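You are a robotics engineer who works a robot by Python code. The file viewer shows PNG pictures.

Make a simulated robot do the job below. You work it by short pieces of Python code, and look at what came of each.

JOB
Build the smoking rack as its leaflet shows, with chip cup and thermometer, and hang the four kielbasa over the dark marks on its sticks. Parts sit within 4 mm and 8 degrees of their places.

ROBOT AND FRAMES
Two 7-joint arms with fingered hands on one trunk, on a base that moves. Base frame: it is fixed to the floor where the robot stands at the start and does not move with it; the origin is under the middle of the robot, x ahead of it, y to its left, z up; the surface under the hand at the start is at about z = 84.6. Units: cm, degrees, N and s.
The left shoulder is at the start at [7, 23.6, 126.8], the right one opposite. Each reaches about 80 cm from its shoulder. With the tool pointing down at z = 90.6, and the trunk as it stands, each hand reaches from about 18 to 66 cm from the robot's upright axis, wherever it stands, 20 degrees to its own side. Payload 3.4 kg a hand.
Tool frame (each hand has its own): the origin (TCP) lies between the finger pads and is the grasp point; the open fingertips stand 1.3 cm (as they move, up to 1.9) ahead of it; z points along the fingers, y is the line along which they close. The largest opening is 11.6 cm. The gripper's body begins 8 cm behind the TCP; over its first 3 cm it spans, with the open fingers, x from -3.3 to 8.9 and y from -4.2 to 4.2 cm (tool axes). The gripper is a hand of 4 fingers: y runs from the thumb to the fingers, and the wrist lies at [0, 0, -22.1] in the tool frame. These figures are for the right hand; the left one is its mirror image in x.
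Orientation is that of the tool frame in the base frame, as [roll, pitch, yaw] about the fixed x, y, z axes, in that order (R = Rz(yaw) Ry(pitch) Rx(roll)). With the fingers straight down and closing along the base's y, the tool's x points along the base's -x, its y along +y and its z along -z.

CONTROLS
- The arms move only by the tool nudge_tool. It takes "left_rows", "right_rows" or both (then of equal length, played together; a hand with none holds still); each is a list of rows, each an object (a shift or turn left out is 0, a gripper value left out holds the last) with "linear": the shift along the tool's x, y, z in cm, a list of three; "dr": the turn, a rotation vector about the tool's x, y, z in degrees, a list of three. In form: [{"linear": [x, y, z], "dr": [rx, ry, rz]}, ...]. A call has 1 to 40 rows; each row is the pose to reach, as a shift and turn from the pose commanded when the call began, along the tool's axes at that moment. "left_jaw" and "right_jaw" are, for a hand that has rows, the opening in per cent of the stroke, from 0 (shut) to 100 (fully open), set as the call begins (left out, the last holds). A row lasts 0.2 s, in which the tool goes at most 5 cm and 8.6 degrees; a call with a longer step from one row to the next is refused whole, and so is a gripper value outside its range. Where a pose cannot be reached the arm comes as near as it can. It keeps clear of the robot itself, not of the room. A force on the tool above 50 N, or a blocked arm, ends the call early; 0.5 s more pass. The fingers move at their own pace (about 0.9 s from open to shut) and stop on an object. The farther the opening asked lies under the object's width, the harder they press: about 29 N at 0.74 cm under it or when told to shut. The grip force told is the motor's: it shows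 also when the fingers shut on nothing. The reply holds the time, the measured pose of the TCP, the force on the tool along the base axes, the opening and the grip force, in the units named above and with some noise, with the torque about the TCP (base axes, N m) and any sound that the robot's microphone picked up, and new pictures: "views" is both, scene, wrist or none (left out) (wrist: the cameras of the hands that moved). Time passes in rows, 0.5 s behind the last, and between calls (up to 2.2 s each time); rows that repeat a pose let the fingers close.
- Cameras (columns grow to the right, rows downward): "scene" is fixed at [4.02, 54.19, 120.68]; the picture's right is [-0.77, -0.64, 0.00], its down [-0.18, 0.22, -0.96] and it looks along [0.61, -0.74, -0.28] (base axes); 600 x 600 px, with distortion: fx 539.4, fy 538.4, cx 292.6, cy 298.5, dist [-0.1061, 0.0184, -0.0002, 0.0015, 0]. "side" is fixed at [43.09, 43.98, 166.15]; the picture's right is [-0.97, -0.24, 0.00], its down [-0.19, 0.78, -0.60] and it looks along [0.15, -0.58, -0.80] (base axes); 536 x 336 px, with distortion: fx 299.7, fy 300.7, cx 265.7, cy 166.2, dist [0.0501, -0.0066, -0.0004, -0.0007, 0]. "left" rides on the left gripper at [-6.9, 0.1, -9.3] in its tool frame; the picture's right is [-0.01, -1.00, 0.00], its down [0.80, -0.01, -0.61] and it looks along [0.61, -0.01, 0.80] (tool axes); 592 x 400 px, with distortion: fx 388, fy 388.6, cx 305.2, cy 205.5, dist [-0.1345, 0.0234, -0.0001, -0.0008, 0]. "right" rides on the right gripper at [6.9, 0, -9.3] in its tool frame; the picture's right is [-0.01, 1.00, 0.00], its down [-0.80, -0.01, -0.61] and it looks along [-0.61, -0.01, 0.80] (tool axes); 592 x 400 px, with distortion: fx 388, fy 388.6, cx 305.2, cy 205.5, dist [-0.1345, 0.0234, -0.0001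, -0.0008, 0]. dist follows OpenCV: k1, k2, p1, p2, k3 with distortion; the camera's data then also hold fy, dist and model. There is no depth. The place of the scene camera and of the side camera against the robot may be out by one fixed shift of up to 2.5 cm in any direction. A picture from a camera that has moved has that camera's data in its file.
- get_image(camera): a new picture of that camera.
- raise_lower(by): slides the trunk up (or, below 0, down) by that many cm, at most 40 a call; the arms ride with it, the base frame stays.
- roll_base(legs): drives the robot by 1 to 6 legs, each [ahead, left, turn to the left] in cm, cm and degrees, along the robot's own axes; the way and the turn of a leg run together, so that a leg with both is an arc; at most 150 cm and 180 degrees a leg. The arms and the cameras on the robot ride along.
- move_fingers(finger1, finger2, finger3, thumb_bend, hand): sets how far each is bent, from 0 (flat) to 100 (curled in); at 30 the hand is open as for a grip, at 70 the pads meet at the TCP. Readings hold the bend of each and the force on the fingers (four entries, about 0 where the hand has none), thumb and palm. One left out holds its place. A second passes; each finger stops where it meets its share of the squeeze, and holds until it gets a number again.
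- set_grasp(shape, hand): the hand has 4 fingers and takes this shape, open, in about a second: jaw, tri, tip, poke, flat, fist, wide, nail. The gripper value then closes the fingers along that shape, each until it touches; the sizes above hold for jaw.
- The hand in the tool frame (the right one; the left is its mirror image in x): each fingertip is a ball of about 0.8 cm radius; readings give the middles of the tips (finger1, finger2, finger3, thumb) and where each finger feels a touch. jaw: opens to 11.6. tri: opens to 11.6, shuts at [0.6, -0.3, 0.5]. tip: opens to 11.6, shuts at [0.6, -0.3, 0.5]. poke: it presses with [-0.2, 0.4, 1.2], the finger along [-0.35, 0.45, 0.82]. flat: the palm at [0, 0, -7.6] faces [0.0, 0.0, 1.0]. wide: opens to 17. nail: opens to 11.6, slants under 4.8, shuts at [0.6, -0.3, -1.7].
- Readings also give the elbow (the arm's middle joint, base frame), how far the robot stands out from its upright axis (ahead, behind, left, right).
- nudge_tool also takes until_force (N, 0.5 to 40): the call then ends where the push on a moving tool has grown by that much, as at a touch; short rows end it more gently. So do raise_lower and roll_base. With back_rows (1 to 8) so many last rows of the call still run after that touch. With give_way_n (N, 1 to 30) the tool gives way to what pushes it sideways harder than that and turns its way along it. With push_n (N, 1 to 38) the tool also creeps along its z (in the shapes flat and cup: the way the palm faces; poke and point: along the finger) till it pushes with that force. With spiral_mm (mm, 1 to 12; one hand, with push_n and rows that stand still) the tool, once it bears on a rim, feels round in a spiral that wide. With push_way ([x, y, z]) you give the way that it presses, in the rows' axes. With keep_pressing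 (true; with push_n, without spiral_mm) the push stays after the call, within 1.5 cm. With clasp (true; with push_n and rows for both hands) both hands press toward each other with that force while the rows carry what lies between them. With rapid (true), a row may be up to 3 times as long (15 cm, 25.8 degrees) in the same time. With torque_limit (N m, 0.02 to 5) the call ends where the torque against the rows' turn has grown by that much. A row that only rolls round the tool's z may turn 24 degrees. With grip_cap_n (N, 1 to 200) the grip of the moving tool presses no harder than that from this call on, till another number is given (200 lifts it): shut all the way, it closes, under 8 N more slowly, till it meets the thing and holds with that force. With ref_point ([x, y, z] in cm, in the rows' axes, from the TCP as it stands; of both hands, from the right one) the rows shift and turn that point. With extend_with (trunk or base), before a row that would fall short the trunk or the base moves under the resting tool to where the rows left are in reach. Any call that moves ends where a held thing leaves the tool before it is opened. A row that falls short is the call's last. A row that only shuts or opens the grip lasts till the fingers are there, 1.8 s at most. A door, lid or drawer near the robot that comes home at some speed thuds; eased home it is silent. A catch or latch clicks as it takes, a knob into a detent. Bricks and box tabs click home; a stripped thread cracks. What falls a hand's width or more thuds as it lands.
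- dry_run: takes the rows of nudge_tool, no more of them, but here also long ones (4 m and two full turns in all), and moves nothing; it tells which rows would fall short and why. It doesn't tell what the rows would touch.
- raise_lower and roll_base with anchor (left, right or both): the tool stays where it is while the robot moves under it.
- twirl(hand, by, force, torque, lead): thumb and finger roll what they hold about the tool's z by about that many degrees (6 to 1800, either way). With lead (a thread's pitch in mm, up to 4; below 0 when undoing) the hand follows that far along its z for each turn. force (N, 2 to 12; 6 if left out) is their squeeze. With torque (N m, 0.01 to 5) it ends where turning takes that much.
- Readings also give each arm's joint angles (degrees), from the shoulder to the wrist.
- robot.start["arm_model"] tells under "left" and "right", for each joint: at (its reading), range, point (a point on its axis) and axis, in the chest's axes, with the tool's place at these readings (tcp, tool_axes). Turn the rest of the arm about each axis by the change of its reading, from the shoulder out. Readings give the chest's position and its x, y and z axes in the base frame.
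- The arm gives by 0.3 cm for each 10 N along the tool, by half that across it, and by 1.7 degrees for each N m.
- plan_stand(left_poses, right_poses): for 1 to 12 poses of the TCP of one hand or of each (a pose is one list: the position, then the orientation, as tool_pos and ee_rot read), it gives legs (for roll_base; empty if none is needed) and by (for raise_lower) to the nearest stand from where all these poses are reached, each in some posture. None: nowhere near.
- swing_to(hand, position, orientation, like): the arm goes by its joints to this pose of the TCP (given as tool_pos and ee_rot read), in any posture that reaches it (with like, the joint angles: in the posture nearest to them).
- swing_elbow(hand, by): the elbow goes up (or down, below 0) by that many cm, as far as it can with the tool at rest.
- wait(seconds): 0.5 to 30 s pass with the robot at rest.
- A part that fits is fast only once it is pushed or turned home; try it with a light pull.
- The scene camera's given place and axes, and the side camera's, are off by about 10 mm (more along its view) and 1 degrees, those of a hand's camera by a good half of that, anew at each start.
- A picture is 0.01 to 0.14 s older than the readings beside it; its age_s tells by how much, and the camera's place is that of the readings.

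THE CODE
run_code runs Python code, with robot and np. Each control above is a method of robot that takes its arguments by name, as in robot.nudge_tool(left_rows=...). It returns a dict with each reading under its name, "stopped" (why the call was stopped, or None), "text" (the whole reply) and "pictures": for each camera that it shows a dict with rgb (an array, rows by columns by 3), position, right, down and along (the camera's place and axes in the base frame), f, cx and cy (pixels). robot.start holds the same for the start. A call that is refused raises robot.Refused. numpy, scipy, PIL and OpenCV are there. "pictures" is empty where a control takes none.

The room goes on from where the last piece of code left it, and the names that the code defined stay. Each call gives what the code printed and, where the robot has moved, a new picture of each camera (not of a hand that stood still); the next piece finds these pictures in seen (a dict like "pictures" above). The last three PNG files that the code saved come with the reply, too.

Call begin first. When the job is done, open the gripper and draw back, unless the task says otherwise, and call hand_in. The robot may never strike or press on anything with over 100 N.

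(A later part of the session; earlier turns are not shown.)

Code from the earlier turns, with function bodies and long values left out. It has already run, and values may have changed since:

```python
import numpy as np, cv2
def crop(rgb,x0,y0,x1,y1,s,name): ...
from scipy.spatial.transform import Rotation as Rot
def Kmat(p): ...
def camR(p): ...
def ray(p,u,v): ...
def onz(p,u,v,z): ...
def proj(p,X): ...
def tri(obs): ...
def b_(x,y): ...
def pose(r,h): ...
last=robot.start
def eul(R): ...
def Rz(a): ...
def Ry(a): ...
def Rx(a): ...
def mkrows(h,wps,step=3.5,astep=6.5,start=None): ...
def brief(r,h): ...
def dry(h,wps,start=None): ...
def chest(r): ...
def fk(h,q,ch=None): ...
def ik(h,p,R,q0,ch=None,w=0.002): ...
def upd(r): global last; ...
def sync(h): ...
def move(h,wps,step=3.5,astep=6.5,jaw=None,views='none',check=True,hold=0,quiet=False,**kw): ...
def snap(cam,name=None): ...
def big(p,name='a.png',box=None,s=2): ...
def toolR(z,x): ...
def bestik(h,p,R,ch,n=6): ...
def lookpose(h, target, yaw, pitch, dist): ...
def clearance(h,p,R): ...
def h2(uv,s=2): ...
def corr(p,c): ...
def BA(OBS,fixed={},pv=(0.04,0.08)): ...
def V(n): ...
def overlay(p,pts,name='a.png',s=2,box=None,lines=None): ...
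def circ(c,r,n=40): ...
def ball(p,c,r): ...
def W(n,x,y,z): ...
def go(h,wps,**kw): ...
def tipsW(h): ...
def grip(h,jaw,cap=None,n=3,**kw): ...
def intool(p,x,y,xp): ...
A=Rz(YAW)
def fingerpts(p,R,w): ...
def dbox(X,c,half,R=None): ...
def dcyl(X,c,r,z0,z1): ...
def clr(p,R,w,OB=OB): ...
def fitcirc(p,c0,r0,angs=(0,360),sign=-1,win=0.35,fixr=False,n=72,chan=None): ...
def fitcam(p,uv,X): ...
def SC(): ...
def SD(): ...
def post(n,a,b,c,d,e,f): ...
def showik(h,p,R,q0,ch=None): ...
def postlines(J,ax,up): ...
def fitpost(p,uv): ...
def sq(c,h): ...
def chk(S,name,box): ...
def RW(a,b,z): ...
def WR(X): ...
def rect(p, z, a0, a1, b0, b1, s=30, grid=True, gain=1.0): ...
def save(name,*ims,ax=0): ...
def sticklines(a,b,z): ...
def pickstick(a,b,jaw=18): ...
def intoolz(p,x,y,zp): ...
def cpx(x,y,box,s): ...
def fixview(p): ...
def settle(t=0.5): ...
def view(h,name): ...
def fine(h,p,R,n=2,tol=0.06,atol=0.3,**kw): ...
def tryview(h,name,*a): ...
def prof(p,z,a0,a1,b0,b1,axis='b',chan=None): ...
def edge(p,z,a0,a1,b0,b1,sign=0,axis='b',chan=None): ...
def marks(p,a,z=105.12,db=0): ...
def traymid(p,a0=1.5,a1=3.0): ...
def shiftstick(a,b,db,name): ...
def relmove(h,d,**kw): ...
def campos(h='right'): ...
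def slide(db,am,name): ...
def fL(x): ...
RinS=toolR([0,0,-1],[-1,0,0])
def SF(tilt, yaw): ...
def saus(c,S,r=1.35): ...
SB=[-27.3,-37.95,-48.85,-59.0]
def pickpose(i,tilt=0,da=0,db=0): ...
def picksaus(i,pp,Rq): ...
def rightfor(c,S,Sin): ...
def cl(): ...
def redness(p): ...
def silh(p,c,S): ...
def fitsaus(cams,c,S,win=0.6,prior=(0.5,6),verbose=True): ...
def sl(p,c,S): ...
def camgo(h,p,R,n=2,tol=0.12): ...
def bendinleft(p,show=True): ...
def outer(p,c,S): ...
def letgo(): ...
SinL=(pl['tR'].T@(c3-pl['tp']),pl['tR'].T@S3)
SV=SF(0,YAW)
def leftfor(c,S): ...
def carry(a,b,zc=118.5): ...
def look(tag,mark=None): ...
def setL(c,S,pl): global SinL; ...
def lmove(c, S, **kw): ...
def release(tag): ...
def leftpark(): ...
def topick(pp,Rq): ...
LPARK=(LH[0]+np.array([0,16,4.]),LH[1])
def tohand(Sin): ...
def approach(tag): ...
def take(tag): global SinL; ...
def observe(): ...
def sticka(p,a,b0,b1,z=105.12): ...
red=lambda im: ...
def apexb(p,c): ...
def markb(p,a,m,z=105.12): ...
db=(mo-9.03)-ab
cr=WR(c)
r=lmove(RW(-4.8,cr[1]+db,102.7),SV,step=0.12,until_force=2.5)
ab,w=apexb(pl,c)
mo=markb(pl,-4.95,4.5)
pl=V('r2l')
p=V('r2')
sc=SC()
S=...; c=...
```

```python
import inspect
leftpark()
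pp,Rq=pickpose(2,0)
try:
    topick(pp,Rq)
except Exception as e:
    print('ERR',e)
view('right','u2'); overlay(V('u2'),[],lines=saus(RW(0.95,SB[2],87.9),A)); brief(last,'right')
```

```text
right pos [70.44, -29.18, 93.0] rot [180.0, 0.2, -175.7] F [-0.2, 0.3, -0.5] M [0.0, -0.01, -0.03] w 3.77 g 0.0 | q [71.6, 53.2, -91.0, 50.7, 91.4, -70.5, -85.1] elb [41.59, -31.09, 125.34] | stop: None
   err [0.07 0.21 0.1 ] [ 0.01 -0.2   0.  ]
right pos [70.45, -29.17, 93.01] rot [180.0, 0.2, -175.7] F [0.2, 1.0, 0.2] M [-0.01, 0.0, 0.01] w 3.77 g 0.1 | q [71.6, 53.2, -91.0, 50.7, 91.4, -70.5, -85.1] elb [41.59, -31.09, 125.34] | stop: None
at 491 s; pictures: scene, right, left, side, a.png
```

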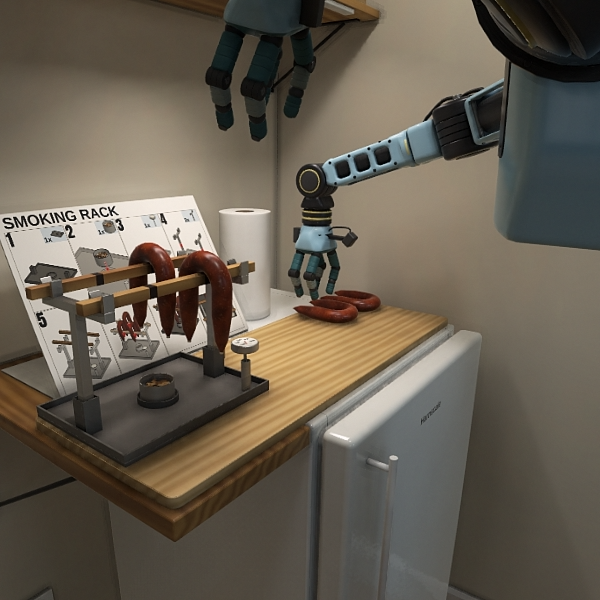

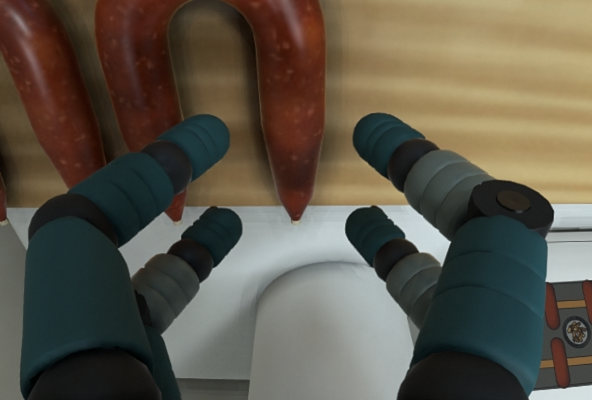

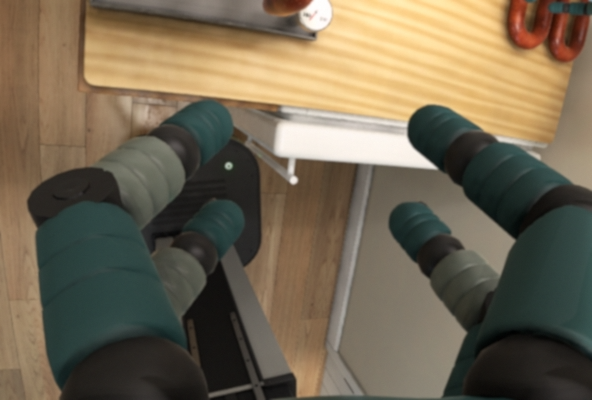

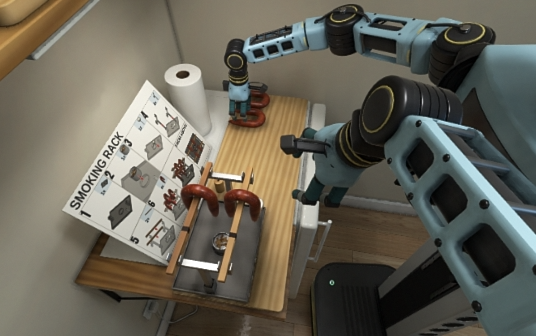

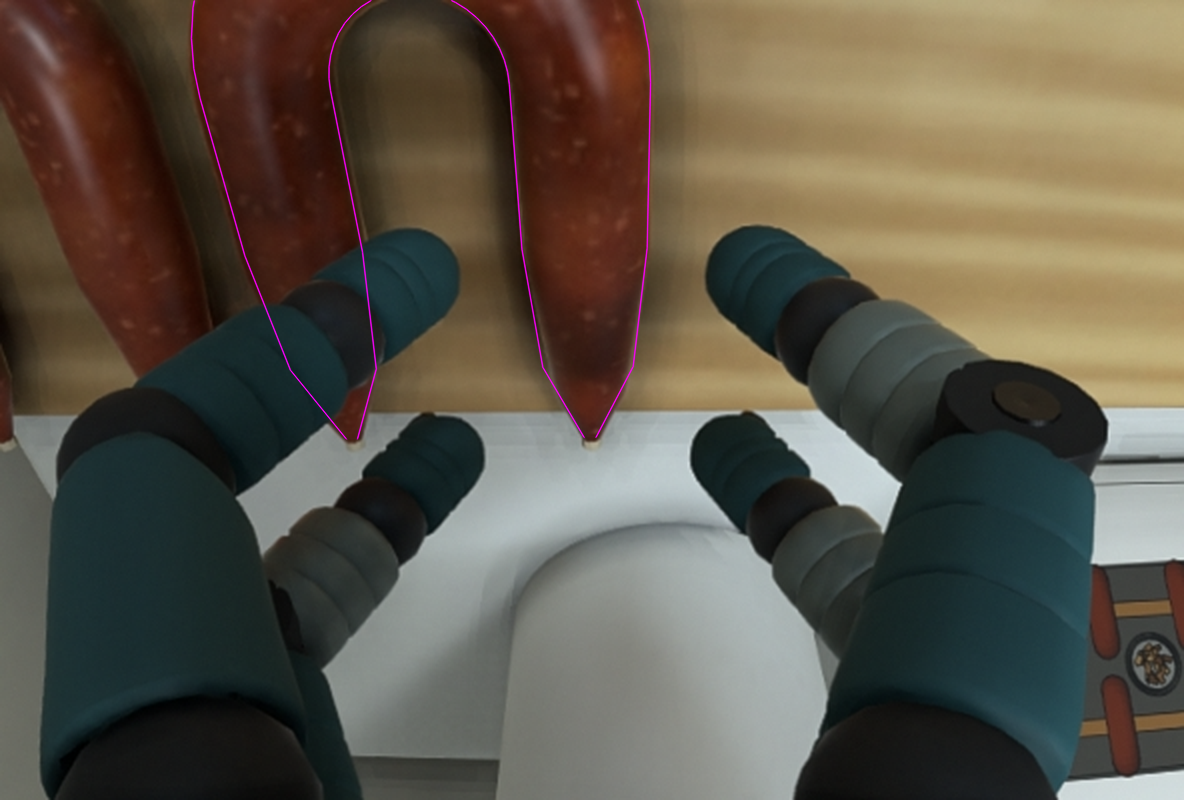

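```python
Sin=picksaus(2,pp,Rq); print(Sin[0], np.degrees(Rot.from_matrix(Sin[1]@RinS).as_rotvec()))
```

```text
right pos [70.51, -29.51, 88.22] rot [179.9, 0.1, -176.0] F [0.9, 0.1, 0.8] M [0.0, -0.04, 0.05] w 3.77 g 0.1 | q [65.7, 46.8, -89.4, 39.4, 92.9, -66.0, -90.5] elb [42.26, -28.64, 122.76] | stop: None
   err [ 0.14 -0.12 -0.18] [ 0.11 -0.09 -0.3 ]
tcp [  4.36 -45.85  88.13] want [  4.25 -45.75  88.4 ]
right pos [70.37, -29.65, 88.08] rot [179.8, 0.1, -176.0] F [-0.4, 0.2, -1.4] M [0.0, 0.02, 0.02] w 2.35 g 12.8 | q [65.6, 46.8, -89.3, 39.5, 92.9, -66.0, -90.4] elb [42.05, -28.62, 122.52] | stop: None
   fingers [9.4, 9.5, 9.7, 0.1, 9.1, 0.0] tips [[1.89, 1.84, 0.35], [-1.92, 1.81, 0.45], [-1.94, -1.79, 0.41], [1.86, -1.84, 0.41]]
right pos [70.36, -29.77, 93.18] rot [179.8, 0.2, -176.0] F [0.2, 0.6, -1.4] M [0.07, -0.03, 0.0] w 2.36 g 12.2 | q [72.8, 54.0, -92.9, 51.1, 92.8, -70.2, -85.5] elb [41.06, -31.49, 125.42] | stop: None
[9.3, 9.7, 9.8, 0.1, 9.4, 0.0]
[ 3.41 -3.01  0.17] [ 0.21  0.08 -0.21]
at 500 s; pictures: scene, right, side, a.png
```

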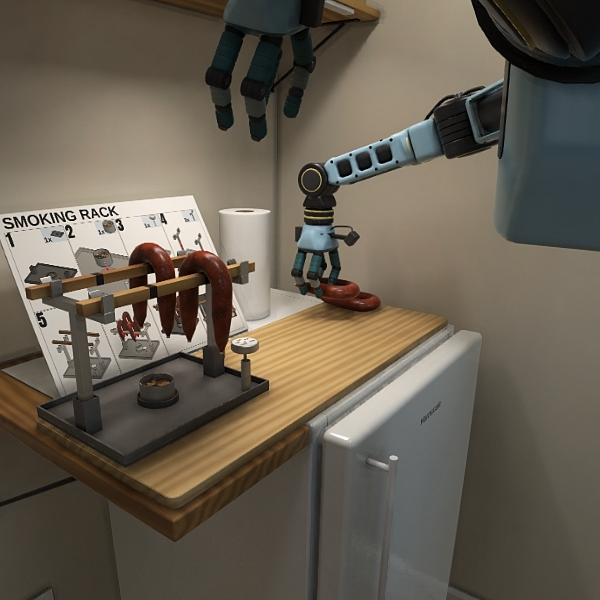

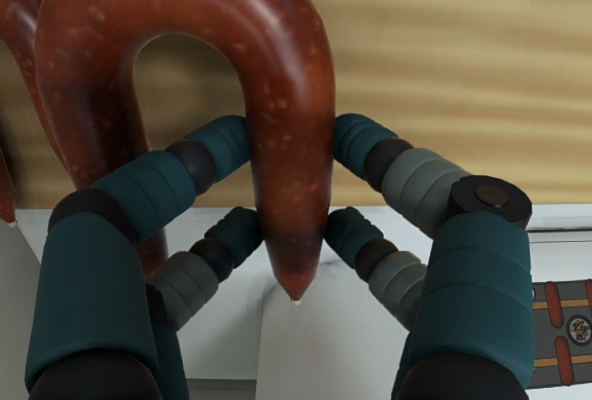

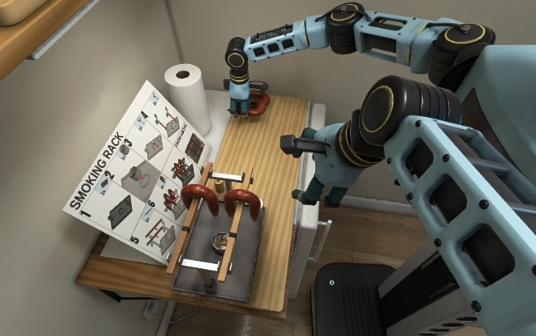

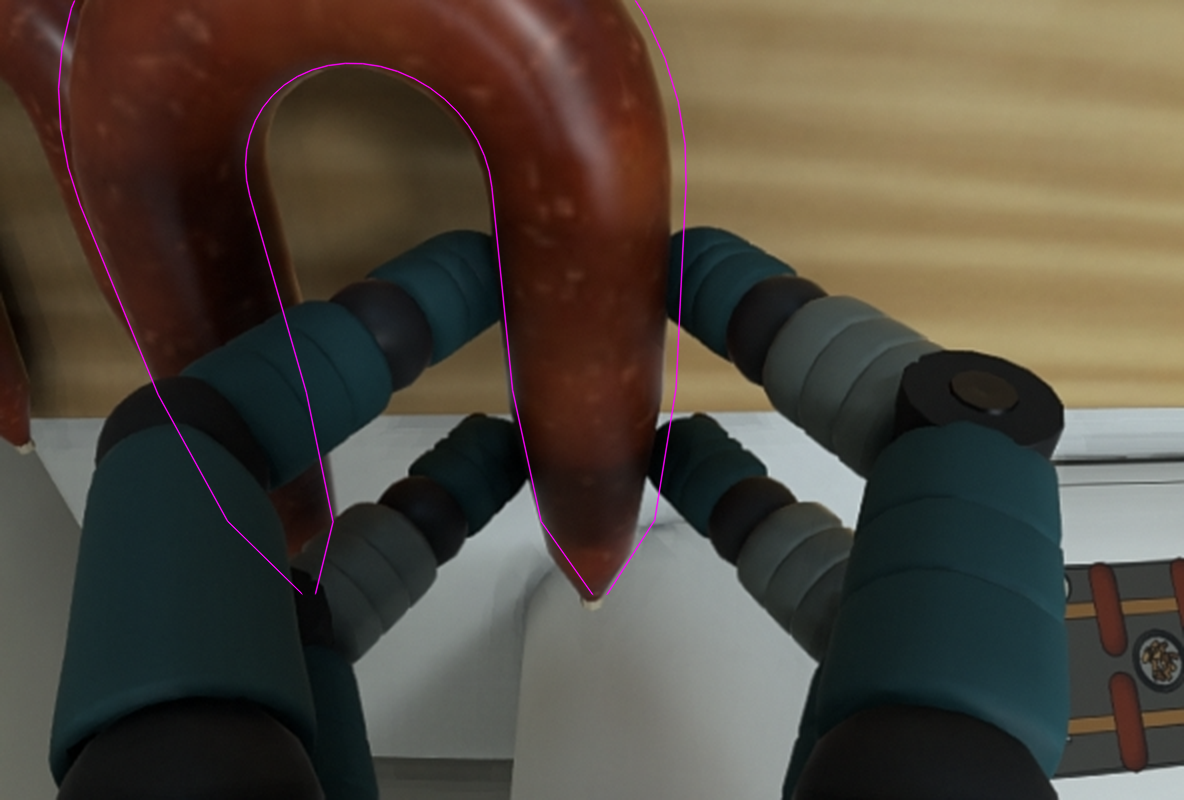

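```python
Sin=(np.array([3.35,-3.06,0.5]),Rx(0)@RinS.T)
p=V('u2h'); 
go('left',LPARK,quiet=True)
tohand(Sin)
c,S=approach('h3')
```

```text
right pos [48.15, -2.66, 115.38] rot [-179.9, -69.9, 102.2] F [0.0, -0.5, -1.7] M [0.0, -0.07, 0.02] w 2.42 g 11.7 | q [71.8, 88.6, -86.5, 118.5, 156.5, -57.5, -2.5] elb [28.7, -40.92, 129.93] | stop: None
   err [-0.18  0.28 -0.14] [-0.1   0.01  0.29]
fit [-0.16  0.08 -0.19  1.09 -1.5  -2.69] [55, 60] med 0.53
fit [ 0.05 -0.03  0.07  4.11  1.9  -0.06] [59, 24, 65] med 0.69
camgo err [-0.07  0.01  0.03] 0.45 F [0.1, 0.0, 0.9]
bend centre in left tool [ 0.62 -0.16  4.4 ] rows 28.2 247.8 pts [-2.44 -0.15  3.9 ] [ 1.65 -0.16  1.48]
at 516 s; pictures: scene, right, left, side, b.png, a.png, c.png
```

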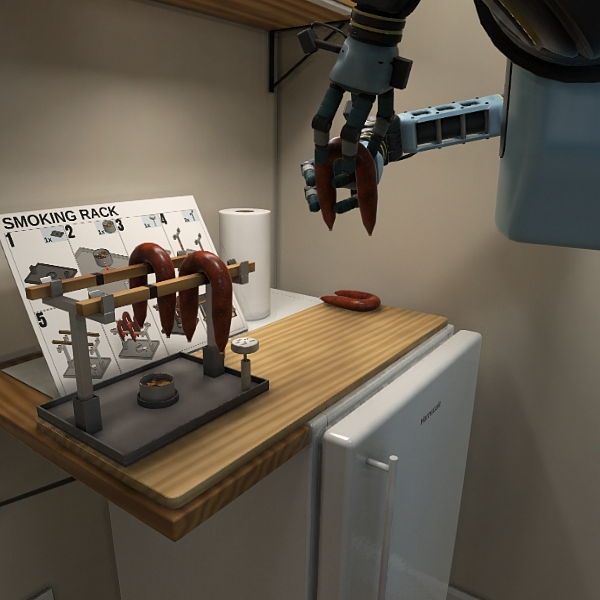

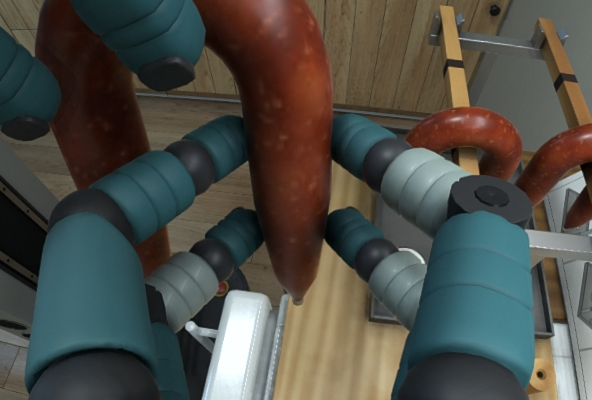

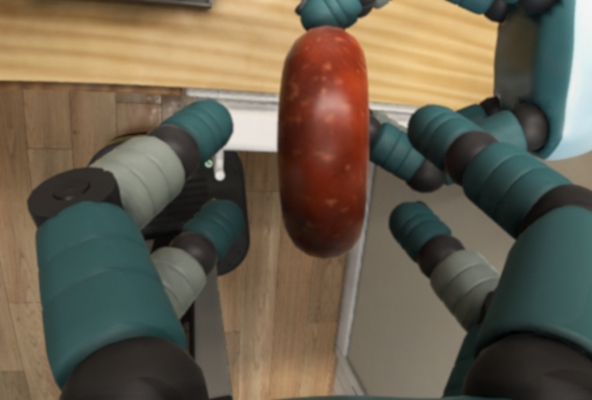

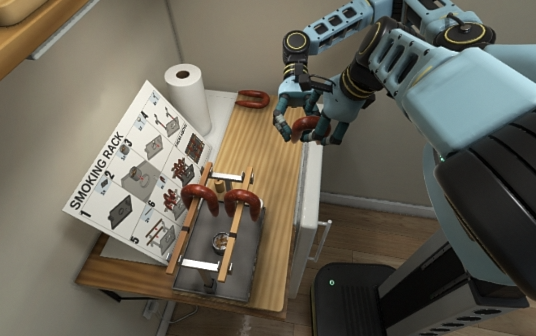

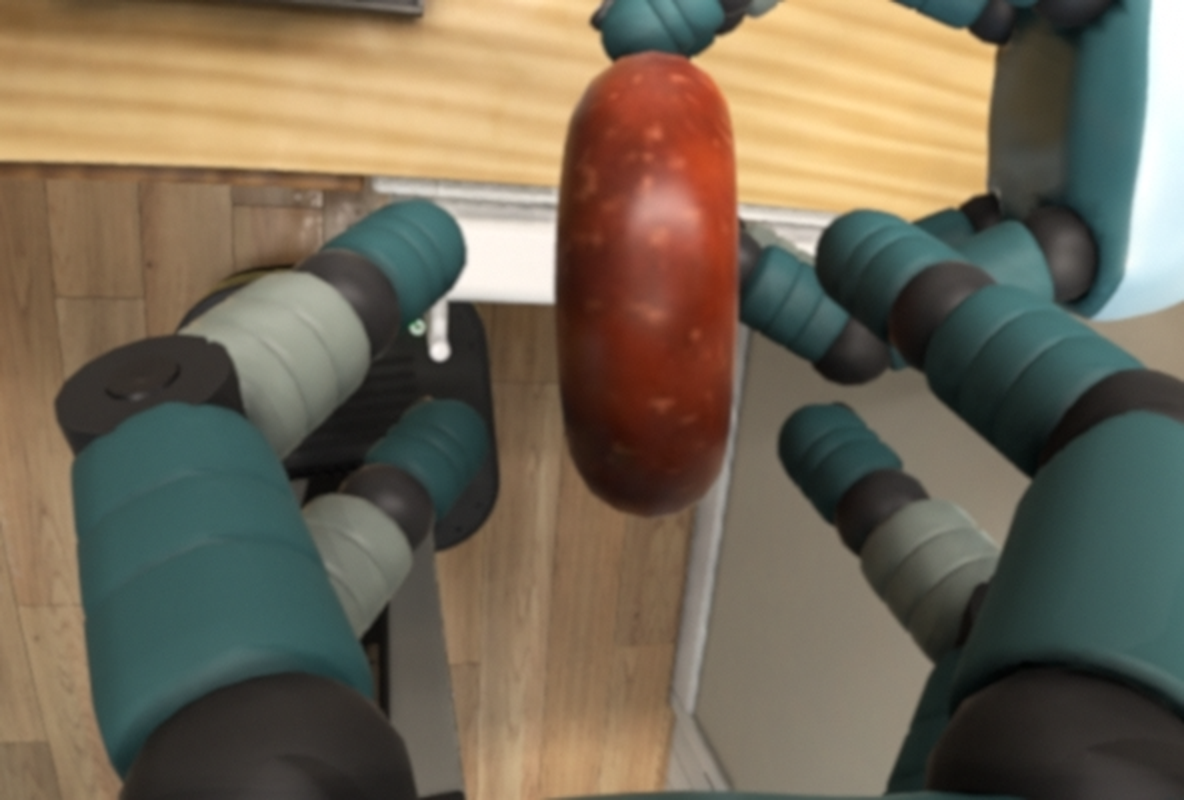

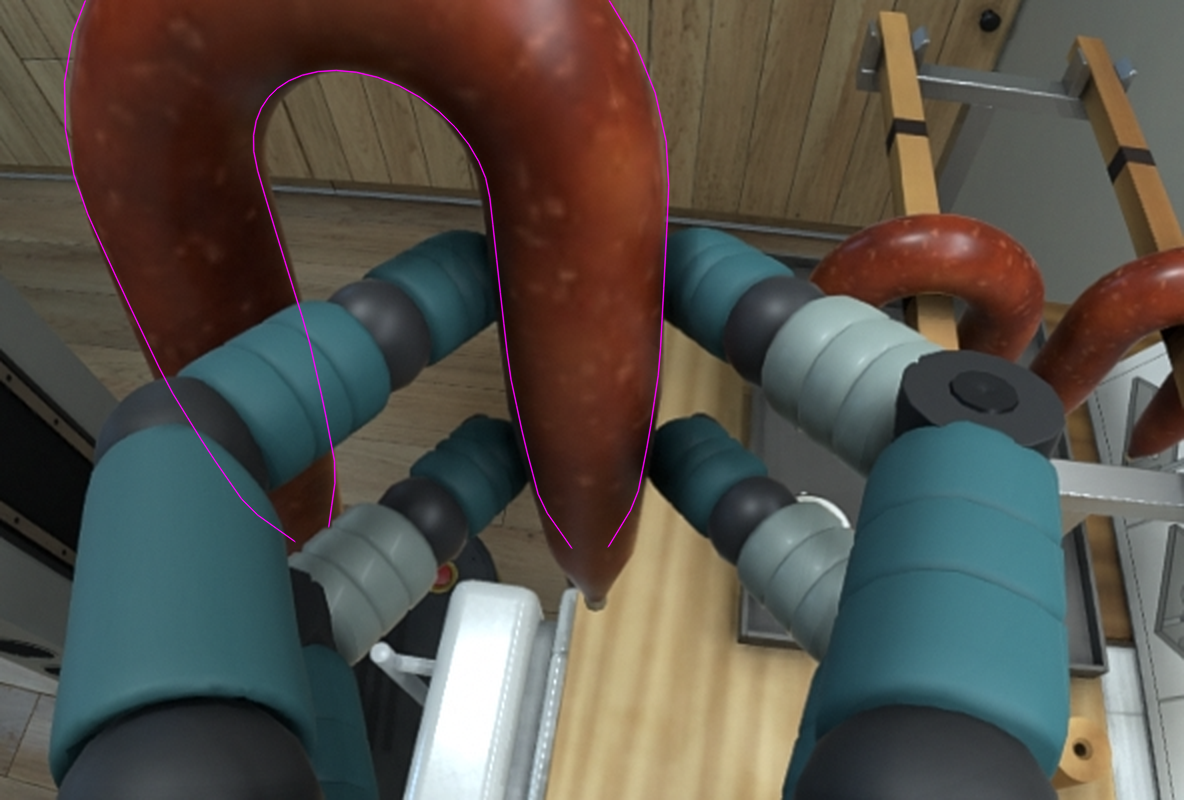

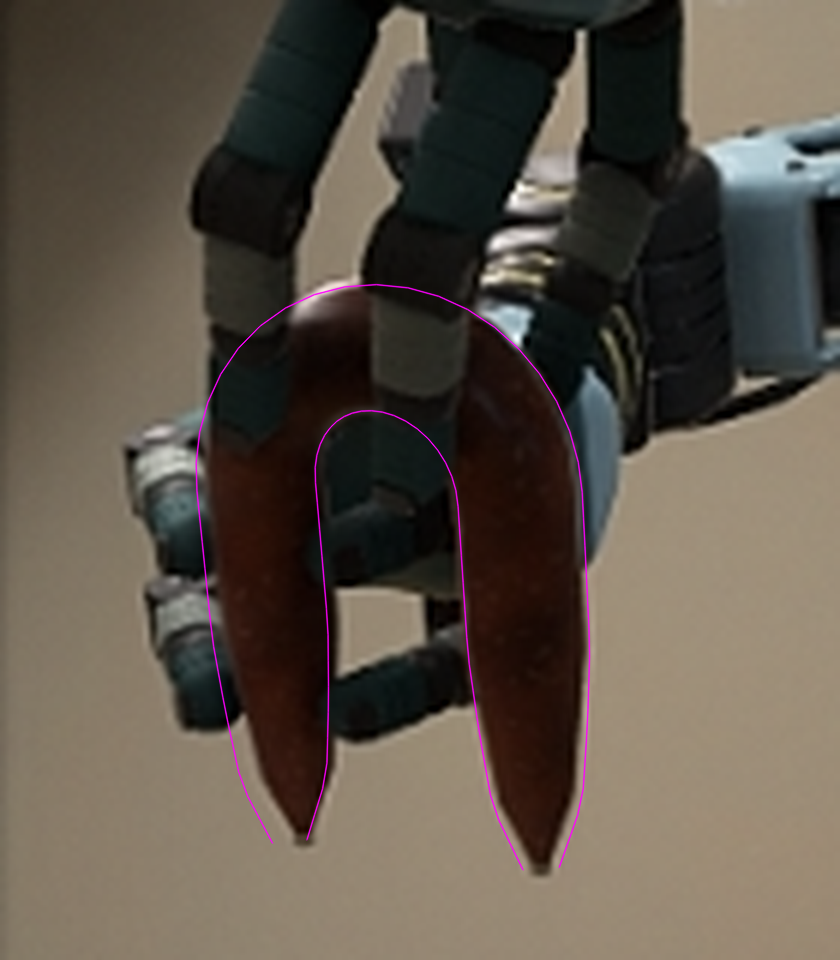

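```python
take('t3'); observe(); settle(); print(last['left_finger forces'], last['left_width'], last['left_force'])
```

```text
left pos [44.05, -1.15, 120.87] rot [-164.2, 17.9, -166.0] F [1.3, -0.1, 0.4] M [-0.02, 0.01, 0.04] w 2.52 g 12.0 | q [136.1, -1.7, -102.2, 105.9, -69.1, 56.4, 14.2] elb [30.21, 31.74, 150.54] | stop: None
   fingers [10.2, 8.1, 9.1, 0.0, 9.0, 0.0] tips [[-1.89, 1.94, 0.4], [1.83, 1.75, 0.46], [1.83, -1.84, 0.44], [-1.78, -1.83, 0.36]]
right pos [48.12, -2.67, 115.36] rot [-179.6, -69.8, 101.9] F [0.0, -0.9, -0.1] M [0.02, -0.04, 0.0] w 3.93 g 0.0 | q [71.7, 88.6, -86.5, 118.7, 156.4, -57.4, -2.4] elb [28.44, -41.05, 130.18] | stop: None
   fingers [0.1, 0.0, 0.0, 0.1, 0.0, 0.0] tips [[1.87, 2.69, 0.48], [-1.88, 2.68, 0.44], [-1.88, -2.56, 0.42], [1.77, -2.63, 0.39]]
left [10.1, 8.2, 8.5, 0.0, 9.4, 0.0] [-0.8, 0.3, 0.4]
fit [-0.02 -0.18 -0.02 -0.8  -1.82  1.12] [72, 24, 73] med 0.37
[-0.03 -0.16  2.75] [ 4.81 -1.93 -0.89]
[10.1, 8.3, 8.4, 0.0, 9.4, 0.1] 2.47 [0.6, 0.1, 0.3]
at 529 s; pictures: scene, right, left, side
```

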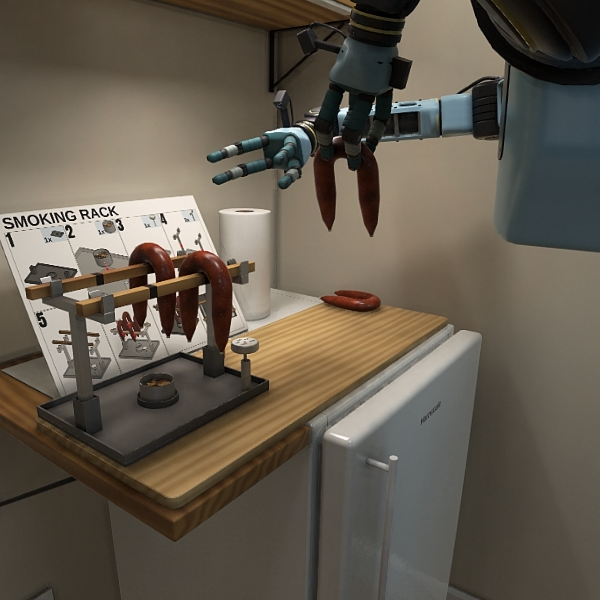

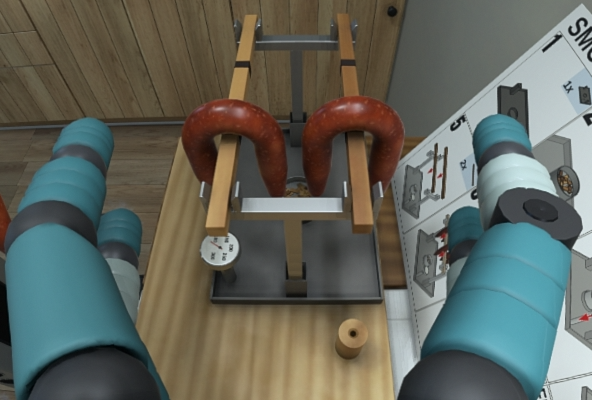

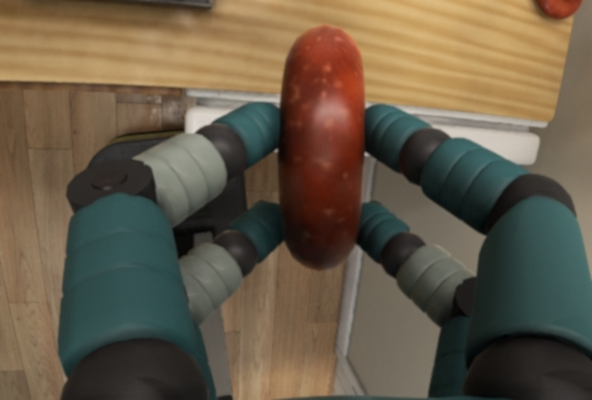

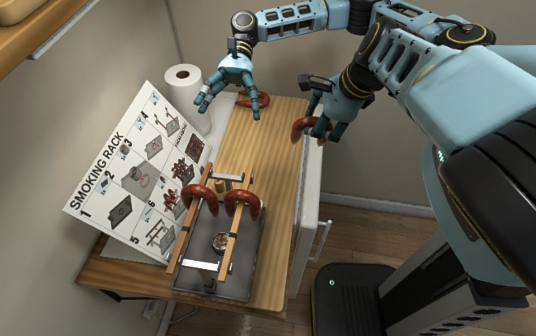

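```python
print(leftfor(RW(5.1,4.5,119),SV))
```

```text
(array([ 66.67,  20.65, 121.64]), array([[-0.96, -0.08,  0.27],
       [-0.06,  0.99,  0.1 ],
       [-0.28,  0.08, -0.96]]))
at 529 s; pictures: none, as the robot has not moved
```

```python
go('left',[leftfor([46,6,119],SF(5,10)),leftfor(RW(-8,4.5,119),SV),leftfor(RW(5.1,4.55,118.5),SV)],step=2.5,astep=5,quiet=True)
go('left',leftfor(RW(5.1,4.55,115.5),SV),step=1.5)
c,S,pl,p=look('c3',mark=[RW(5.1,4.59,105.12),RW(-5.25,4.48,105.12)]); setL(c,S,pl); print(SinL[0])
```

```text
left pos [66.79, 20.54, 118.24] rot [174.9, 16.1, -176.3] F [-0.2, 0.0, -2.5] M [-0.01, 0.0, -0.01] w 2.47 g 12.1 | q [115.9, 3.3, -116.3, 62.3, -70.8, 74.3, -43.7] elb [35.07, 35.57, 141.85] | stop: None
   err [ 0.13 -0.16  0.1 ] [ 0.05 -0.07  0.25]
fit [-0.15  0.04  0.4   1.   -0.12  1.07] [28, 22, 67] med 0.61
centre [  5.03   4.42 116.1 ] rot vs plumb [ 0.88 -0.16  1.28] F [0.7, -0.6, -2.5]
[ 0.   -0.07  2.32]
at 535 s; pictures: scene, left, side, a.png, b.png, c.png
```

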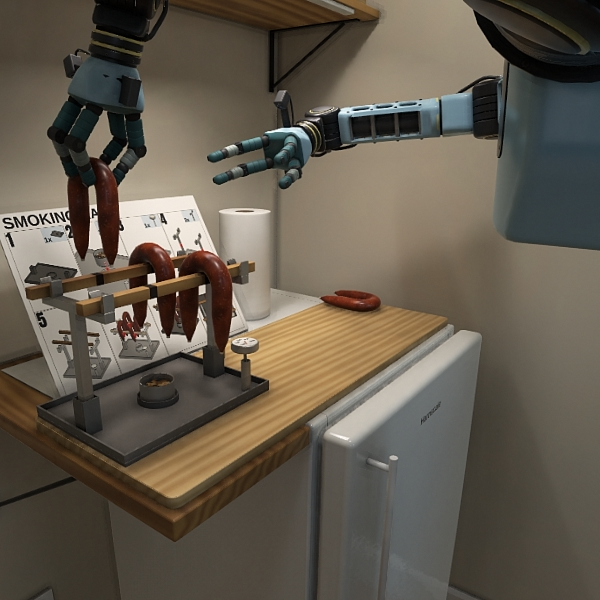

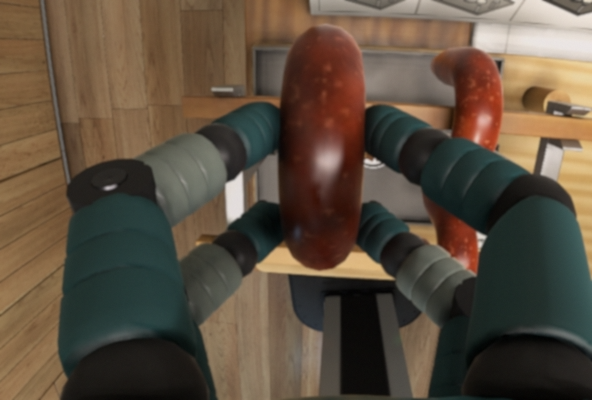

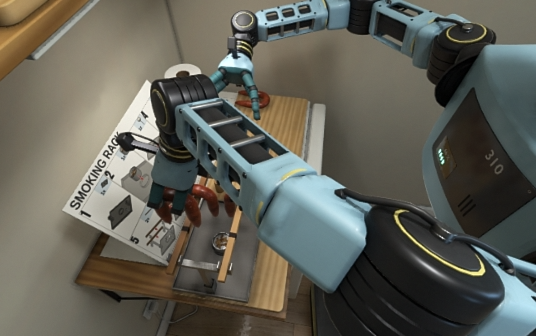

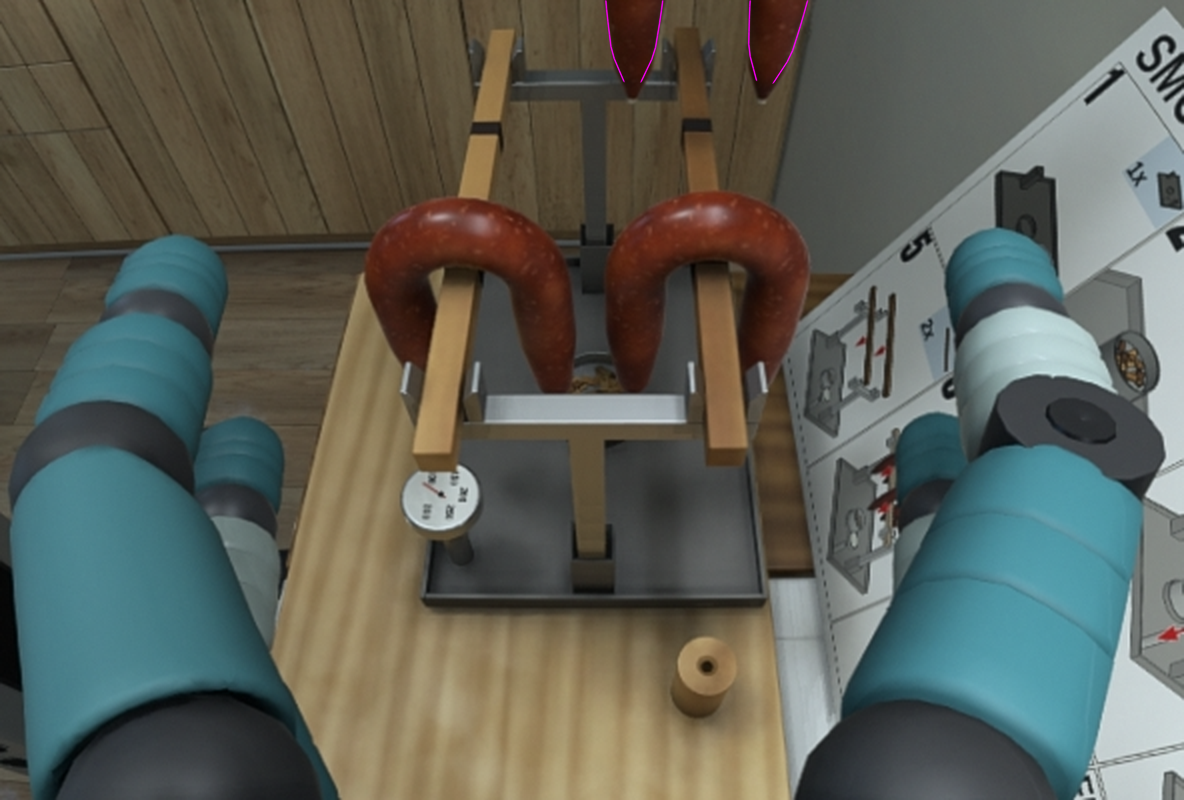

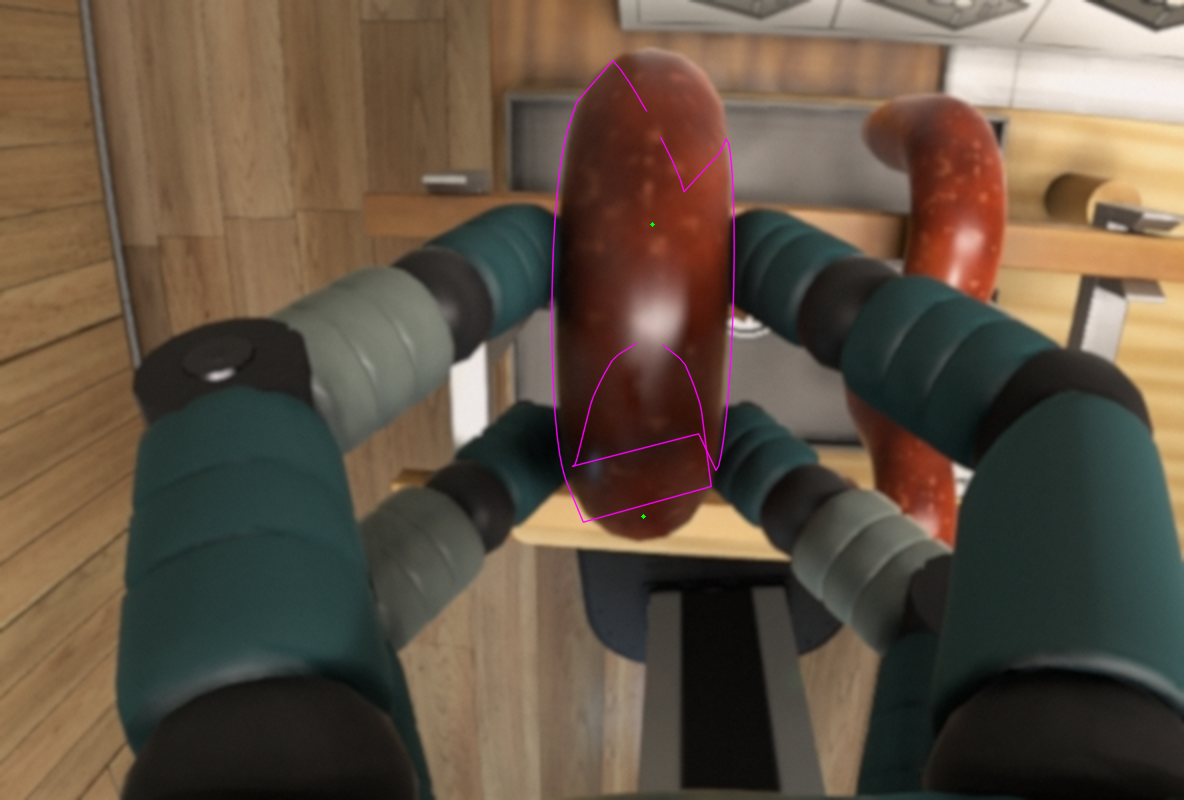

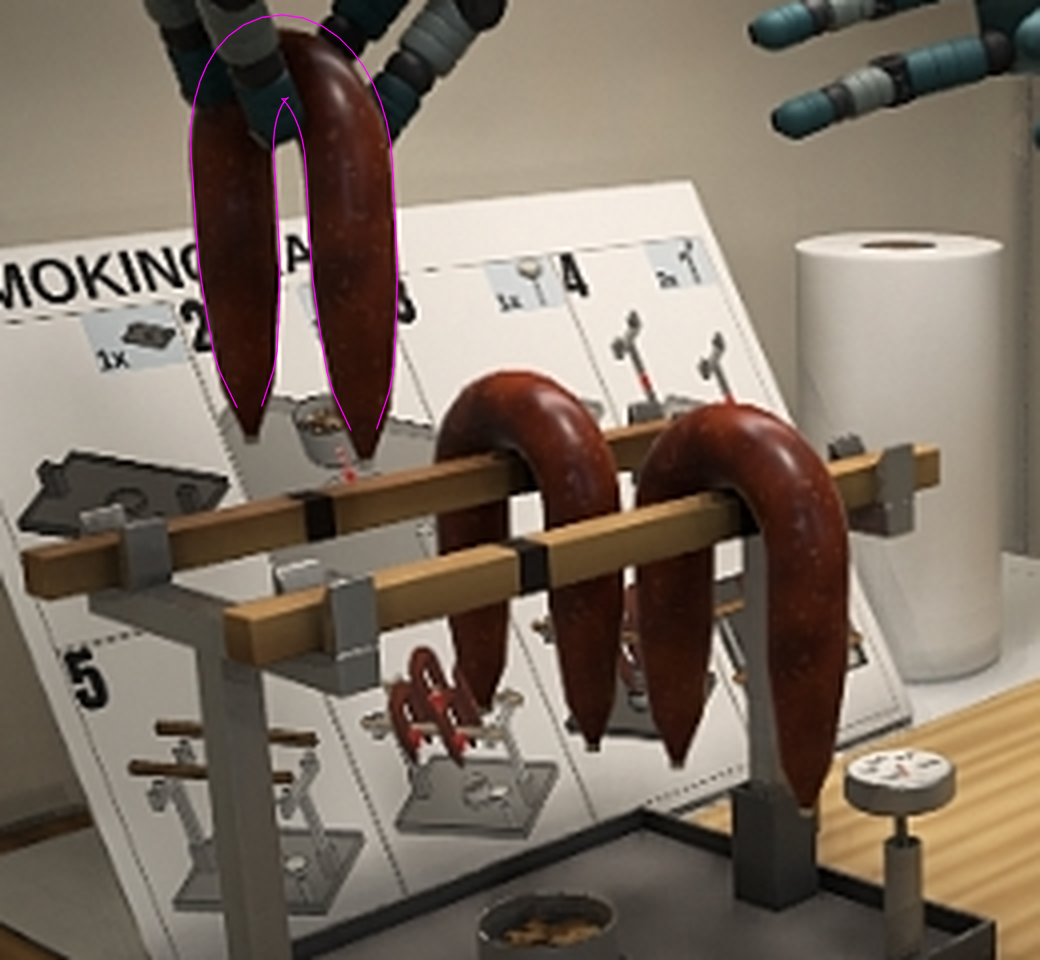

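```python
SinL=(np.array([0.0,-0.10,2.75]),SinL[1])
r=lmove(RW(5.1,4.55,114),SV,step=1); print(r['stopped'])
r=lmove(RW(5.1,4.55,105.0),SV,step=0.7,until_force=3); print(r['stopped'])
c,S,pl,p=look('d3',mark=[RW(5.1,4.59,105.12),RW(5.1,14.09,105.12)])
print('apex',apexb(pl,c)); print('stick a',sticka(p,5.1,-11,-8), sticka(p,5.1,8.5,10))
save(rect(pl,105.12,-1,12,-8,16,42),'a.png')
```

```text
None
None
fit [ 0.03 -0.07  0.1  -1.49 -0.38 -0.65] [48, 24, 38] med 0.69
centre [  4.96   4.39 104.94] rot vs plumb [-1.59 -0.3  -0.86] F [0.3, -0.9, -2.0]
apex (np.float64(4.4671061691793605), np.float64(2.4200000000000004))
stick a (np.float64(5.81), np.float64(4.449999999999999)) (np.float64(5.77), np.float64(3.9299999999999997))
Traceback (most recent call last):
  File "code95", line 6, in <module>
    save(rect(pl,105.12,-1,12,-8,16,42),'a.png')
    ~~~~^^^^^^^^^^^^^^^^^^^^^^^^^^^^^^^^^^^^^^^^
  File "code46", line 21, in save
    def save(name,*ims,ax=0): Image.fromarray(np.concatenate(ims,ax)).save(name)
                                              ~~~~~~~~~~~~~~^^^^^^^^
ValueError: zero-dimensional arrays cannot be concatenated
at 542 s; pictures: scene, left, side, a.png, b.png, c.png
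```

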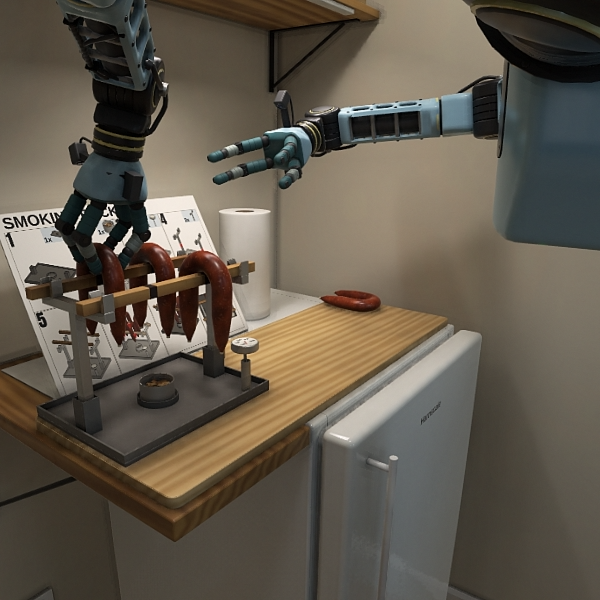

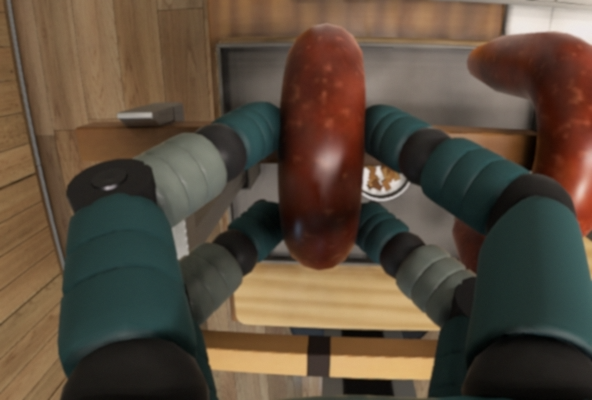

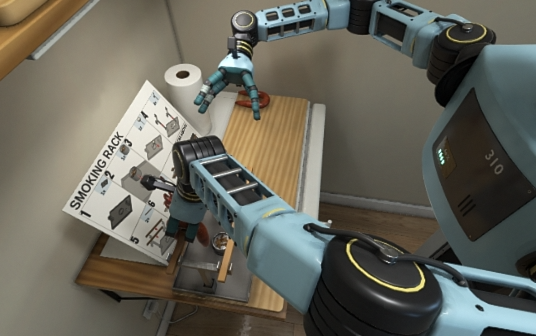

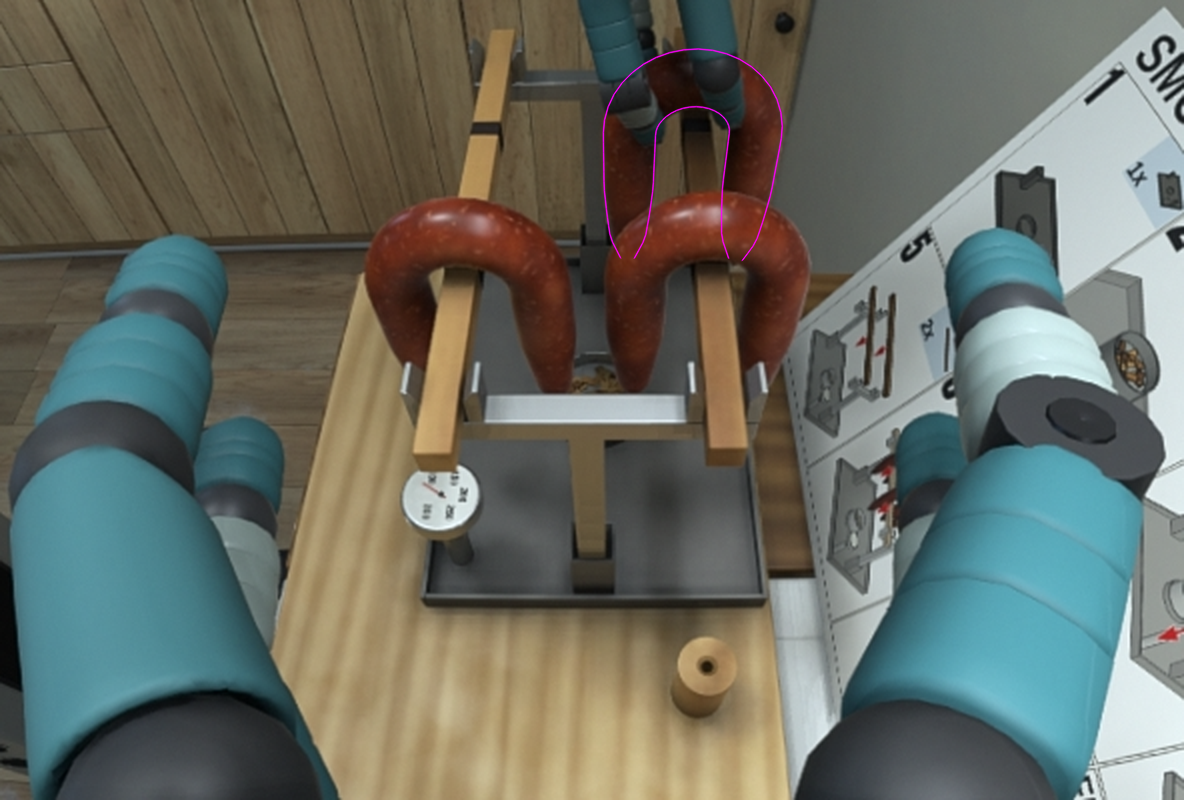

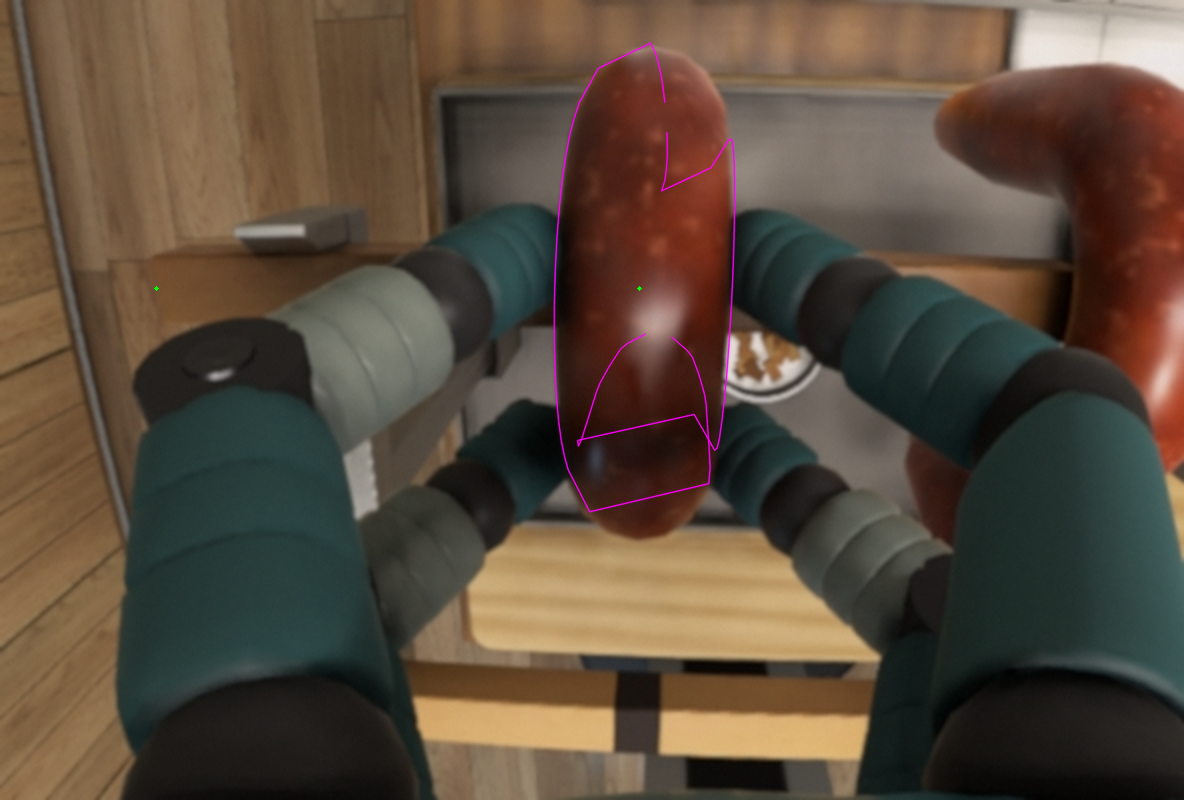

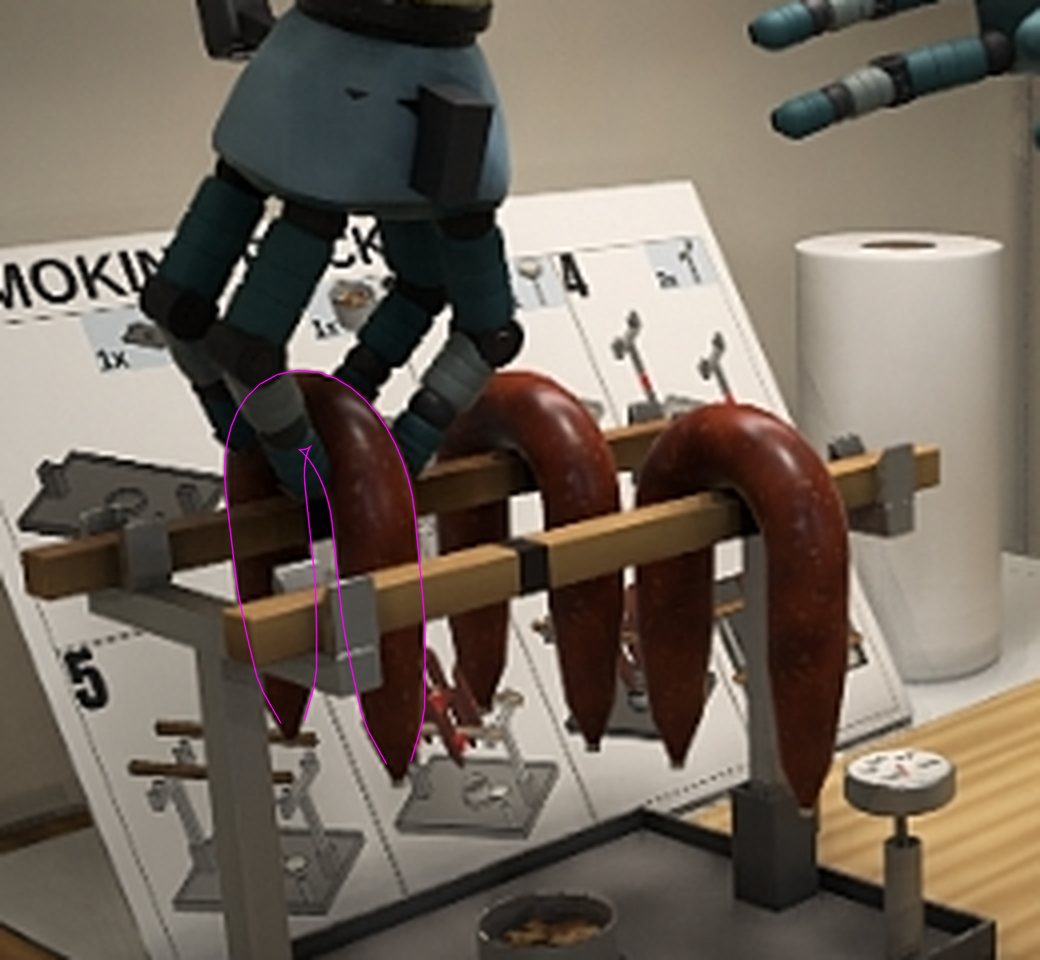

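```python
print('near-left mark in left cam',markb(pl,-5.25,4.5))
print('far stick end', edge(pl,105.12,4.8,5.5,13.5,14.7,0))
im=rect(pl,105.12,-7,10,-8,16,42); save('a.png',im)
print('near stick a', sticka(pl,-5.25,1,3))
```

```text
near-left mark in left cam 4.4799999999999995
far stick end 14.53
near stick a (np.float64(-4.640000000000001), np.float64(-6.04))
at 542 s; pictures: a.png
```

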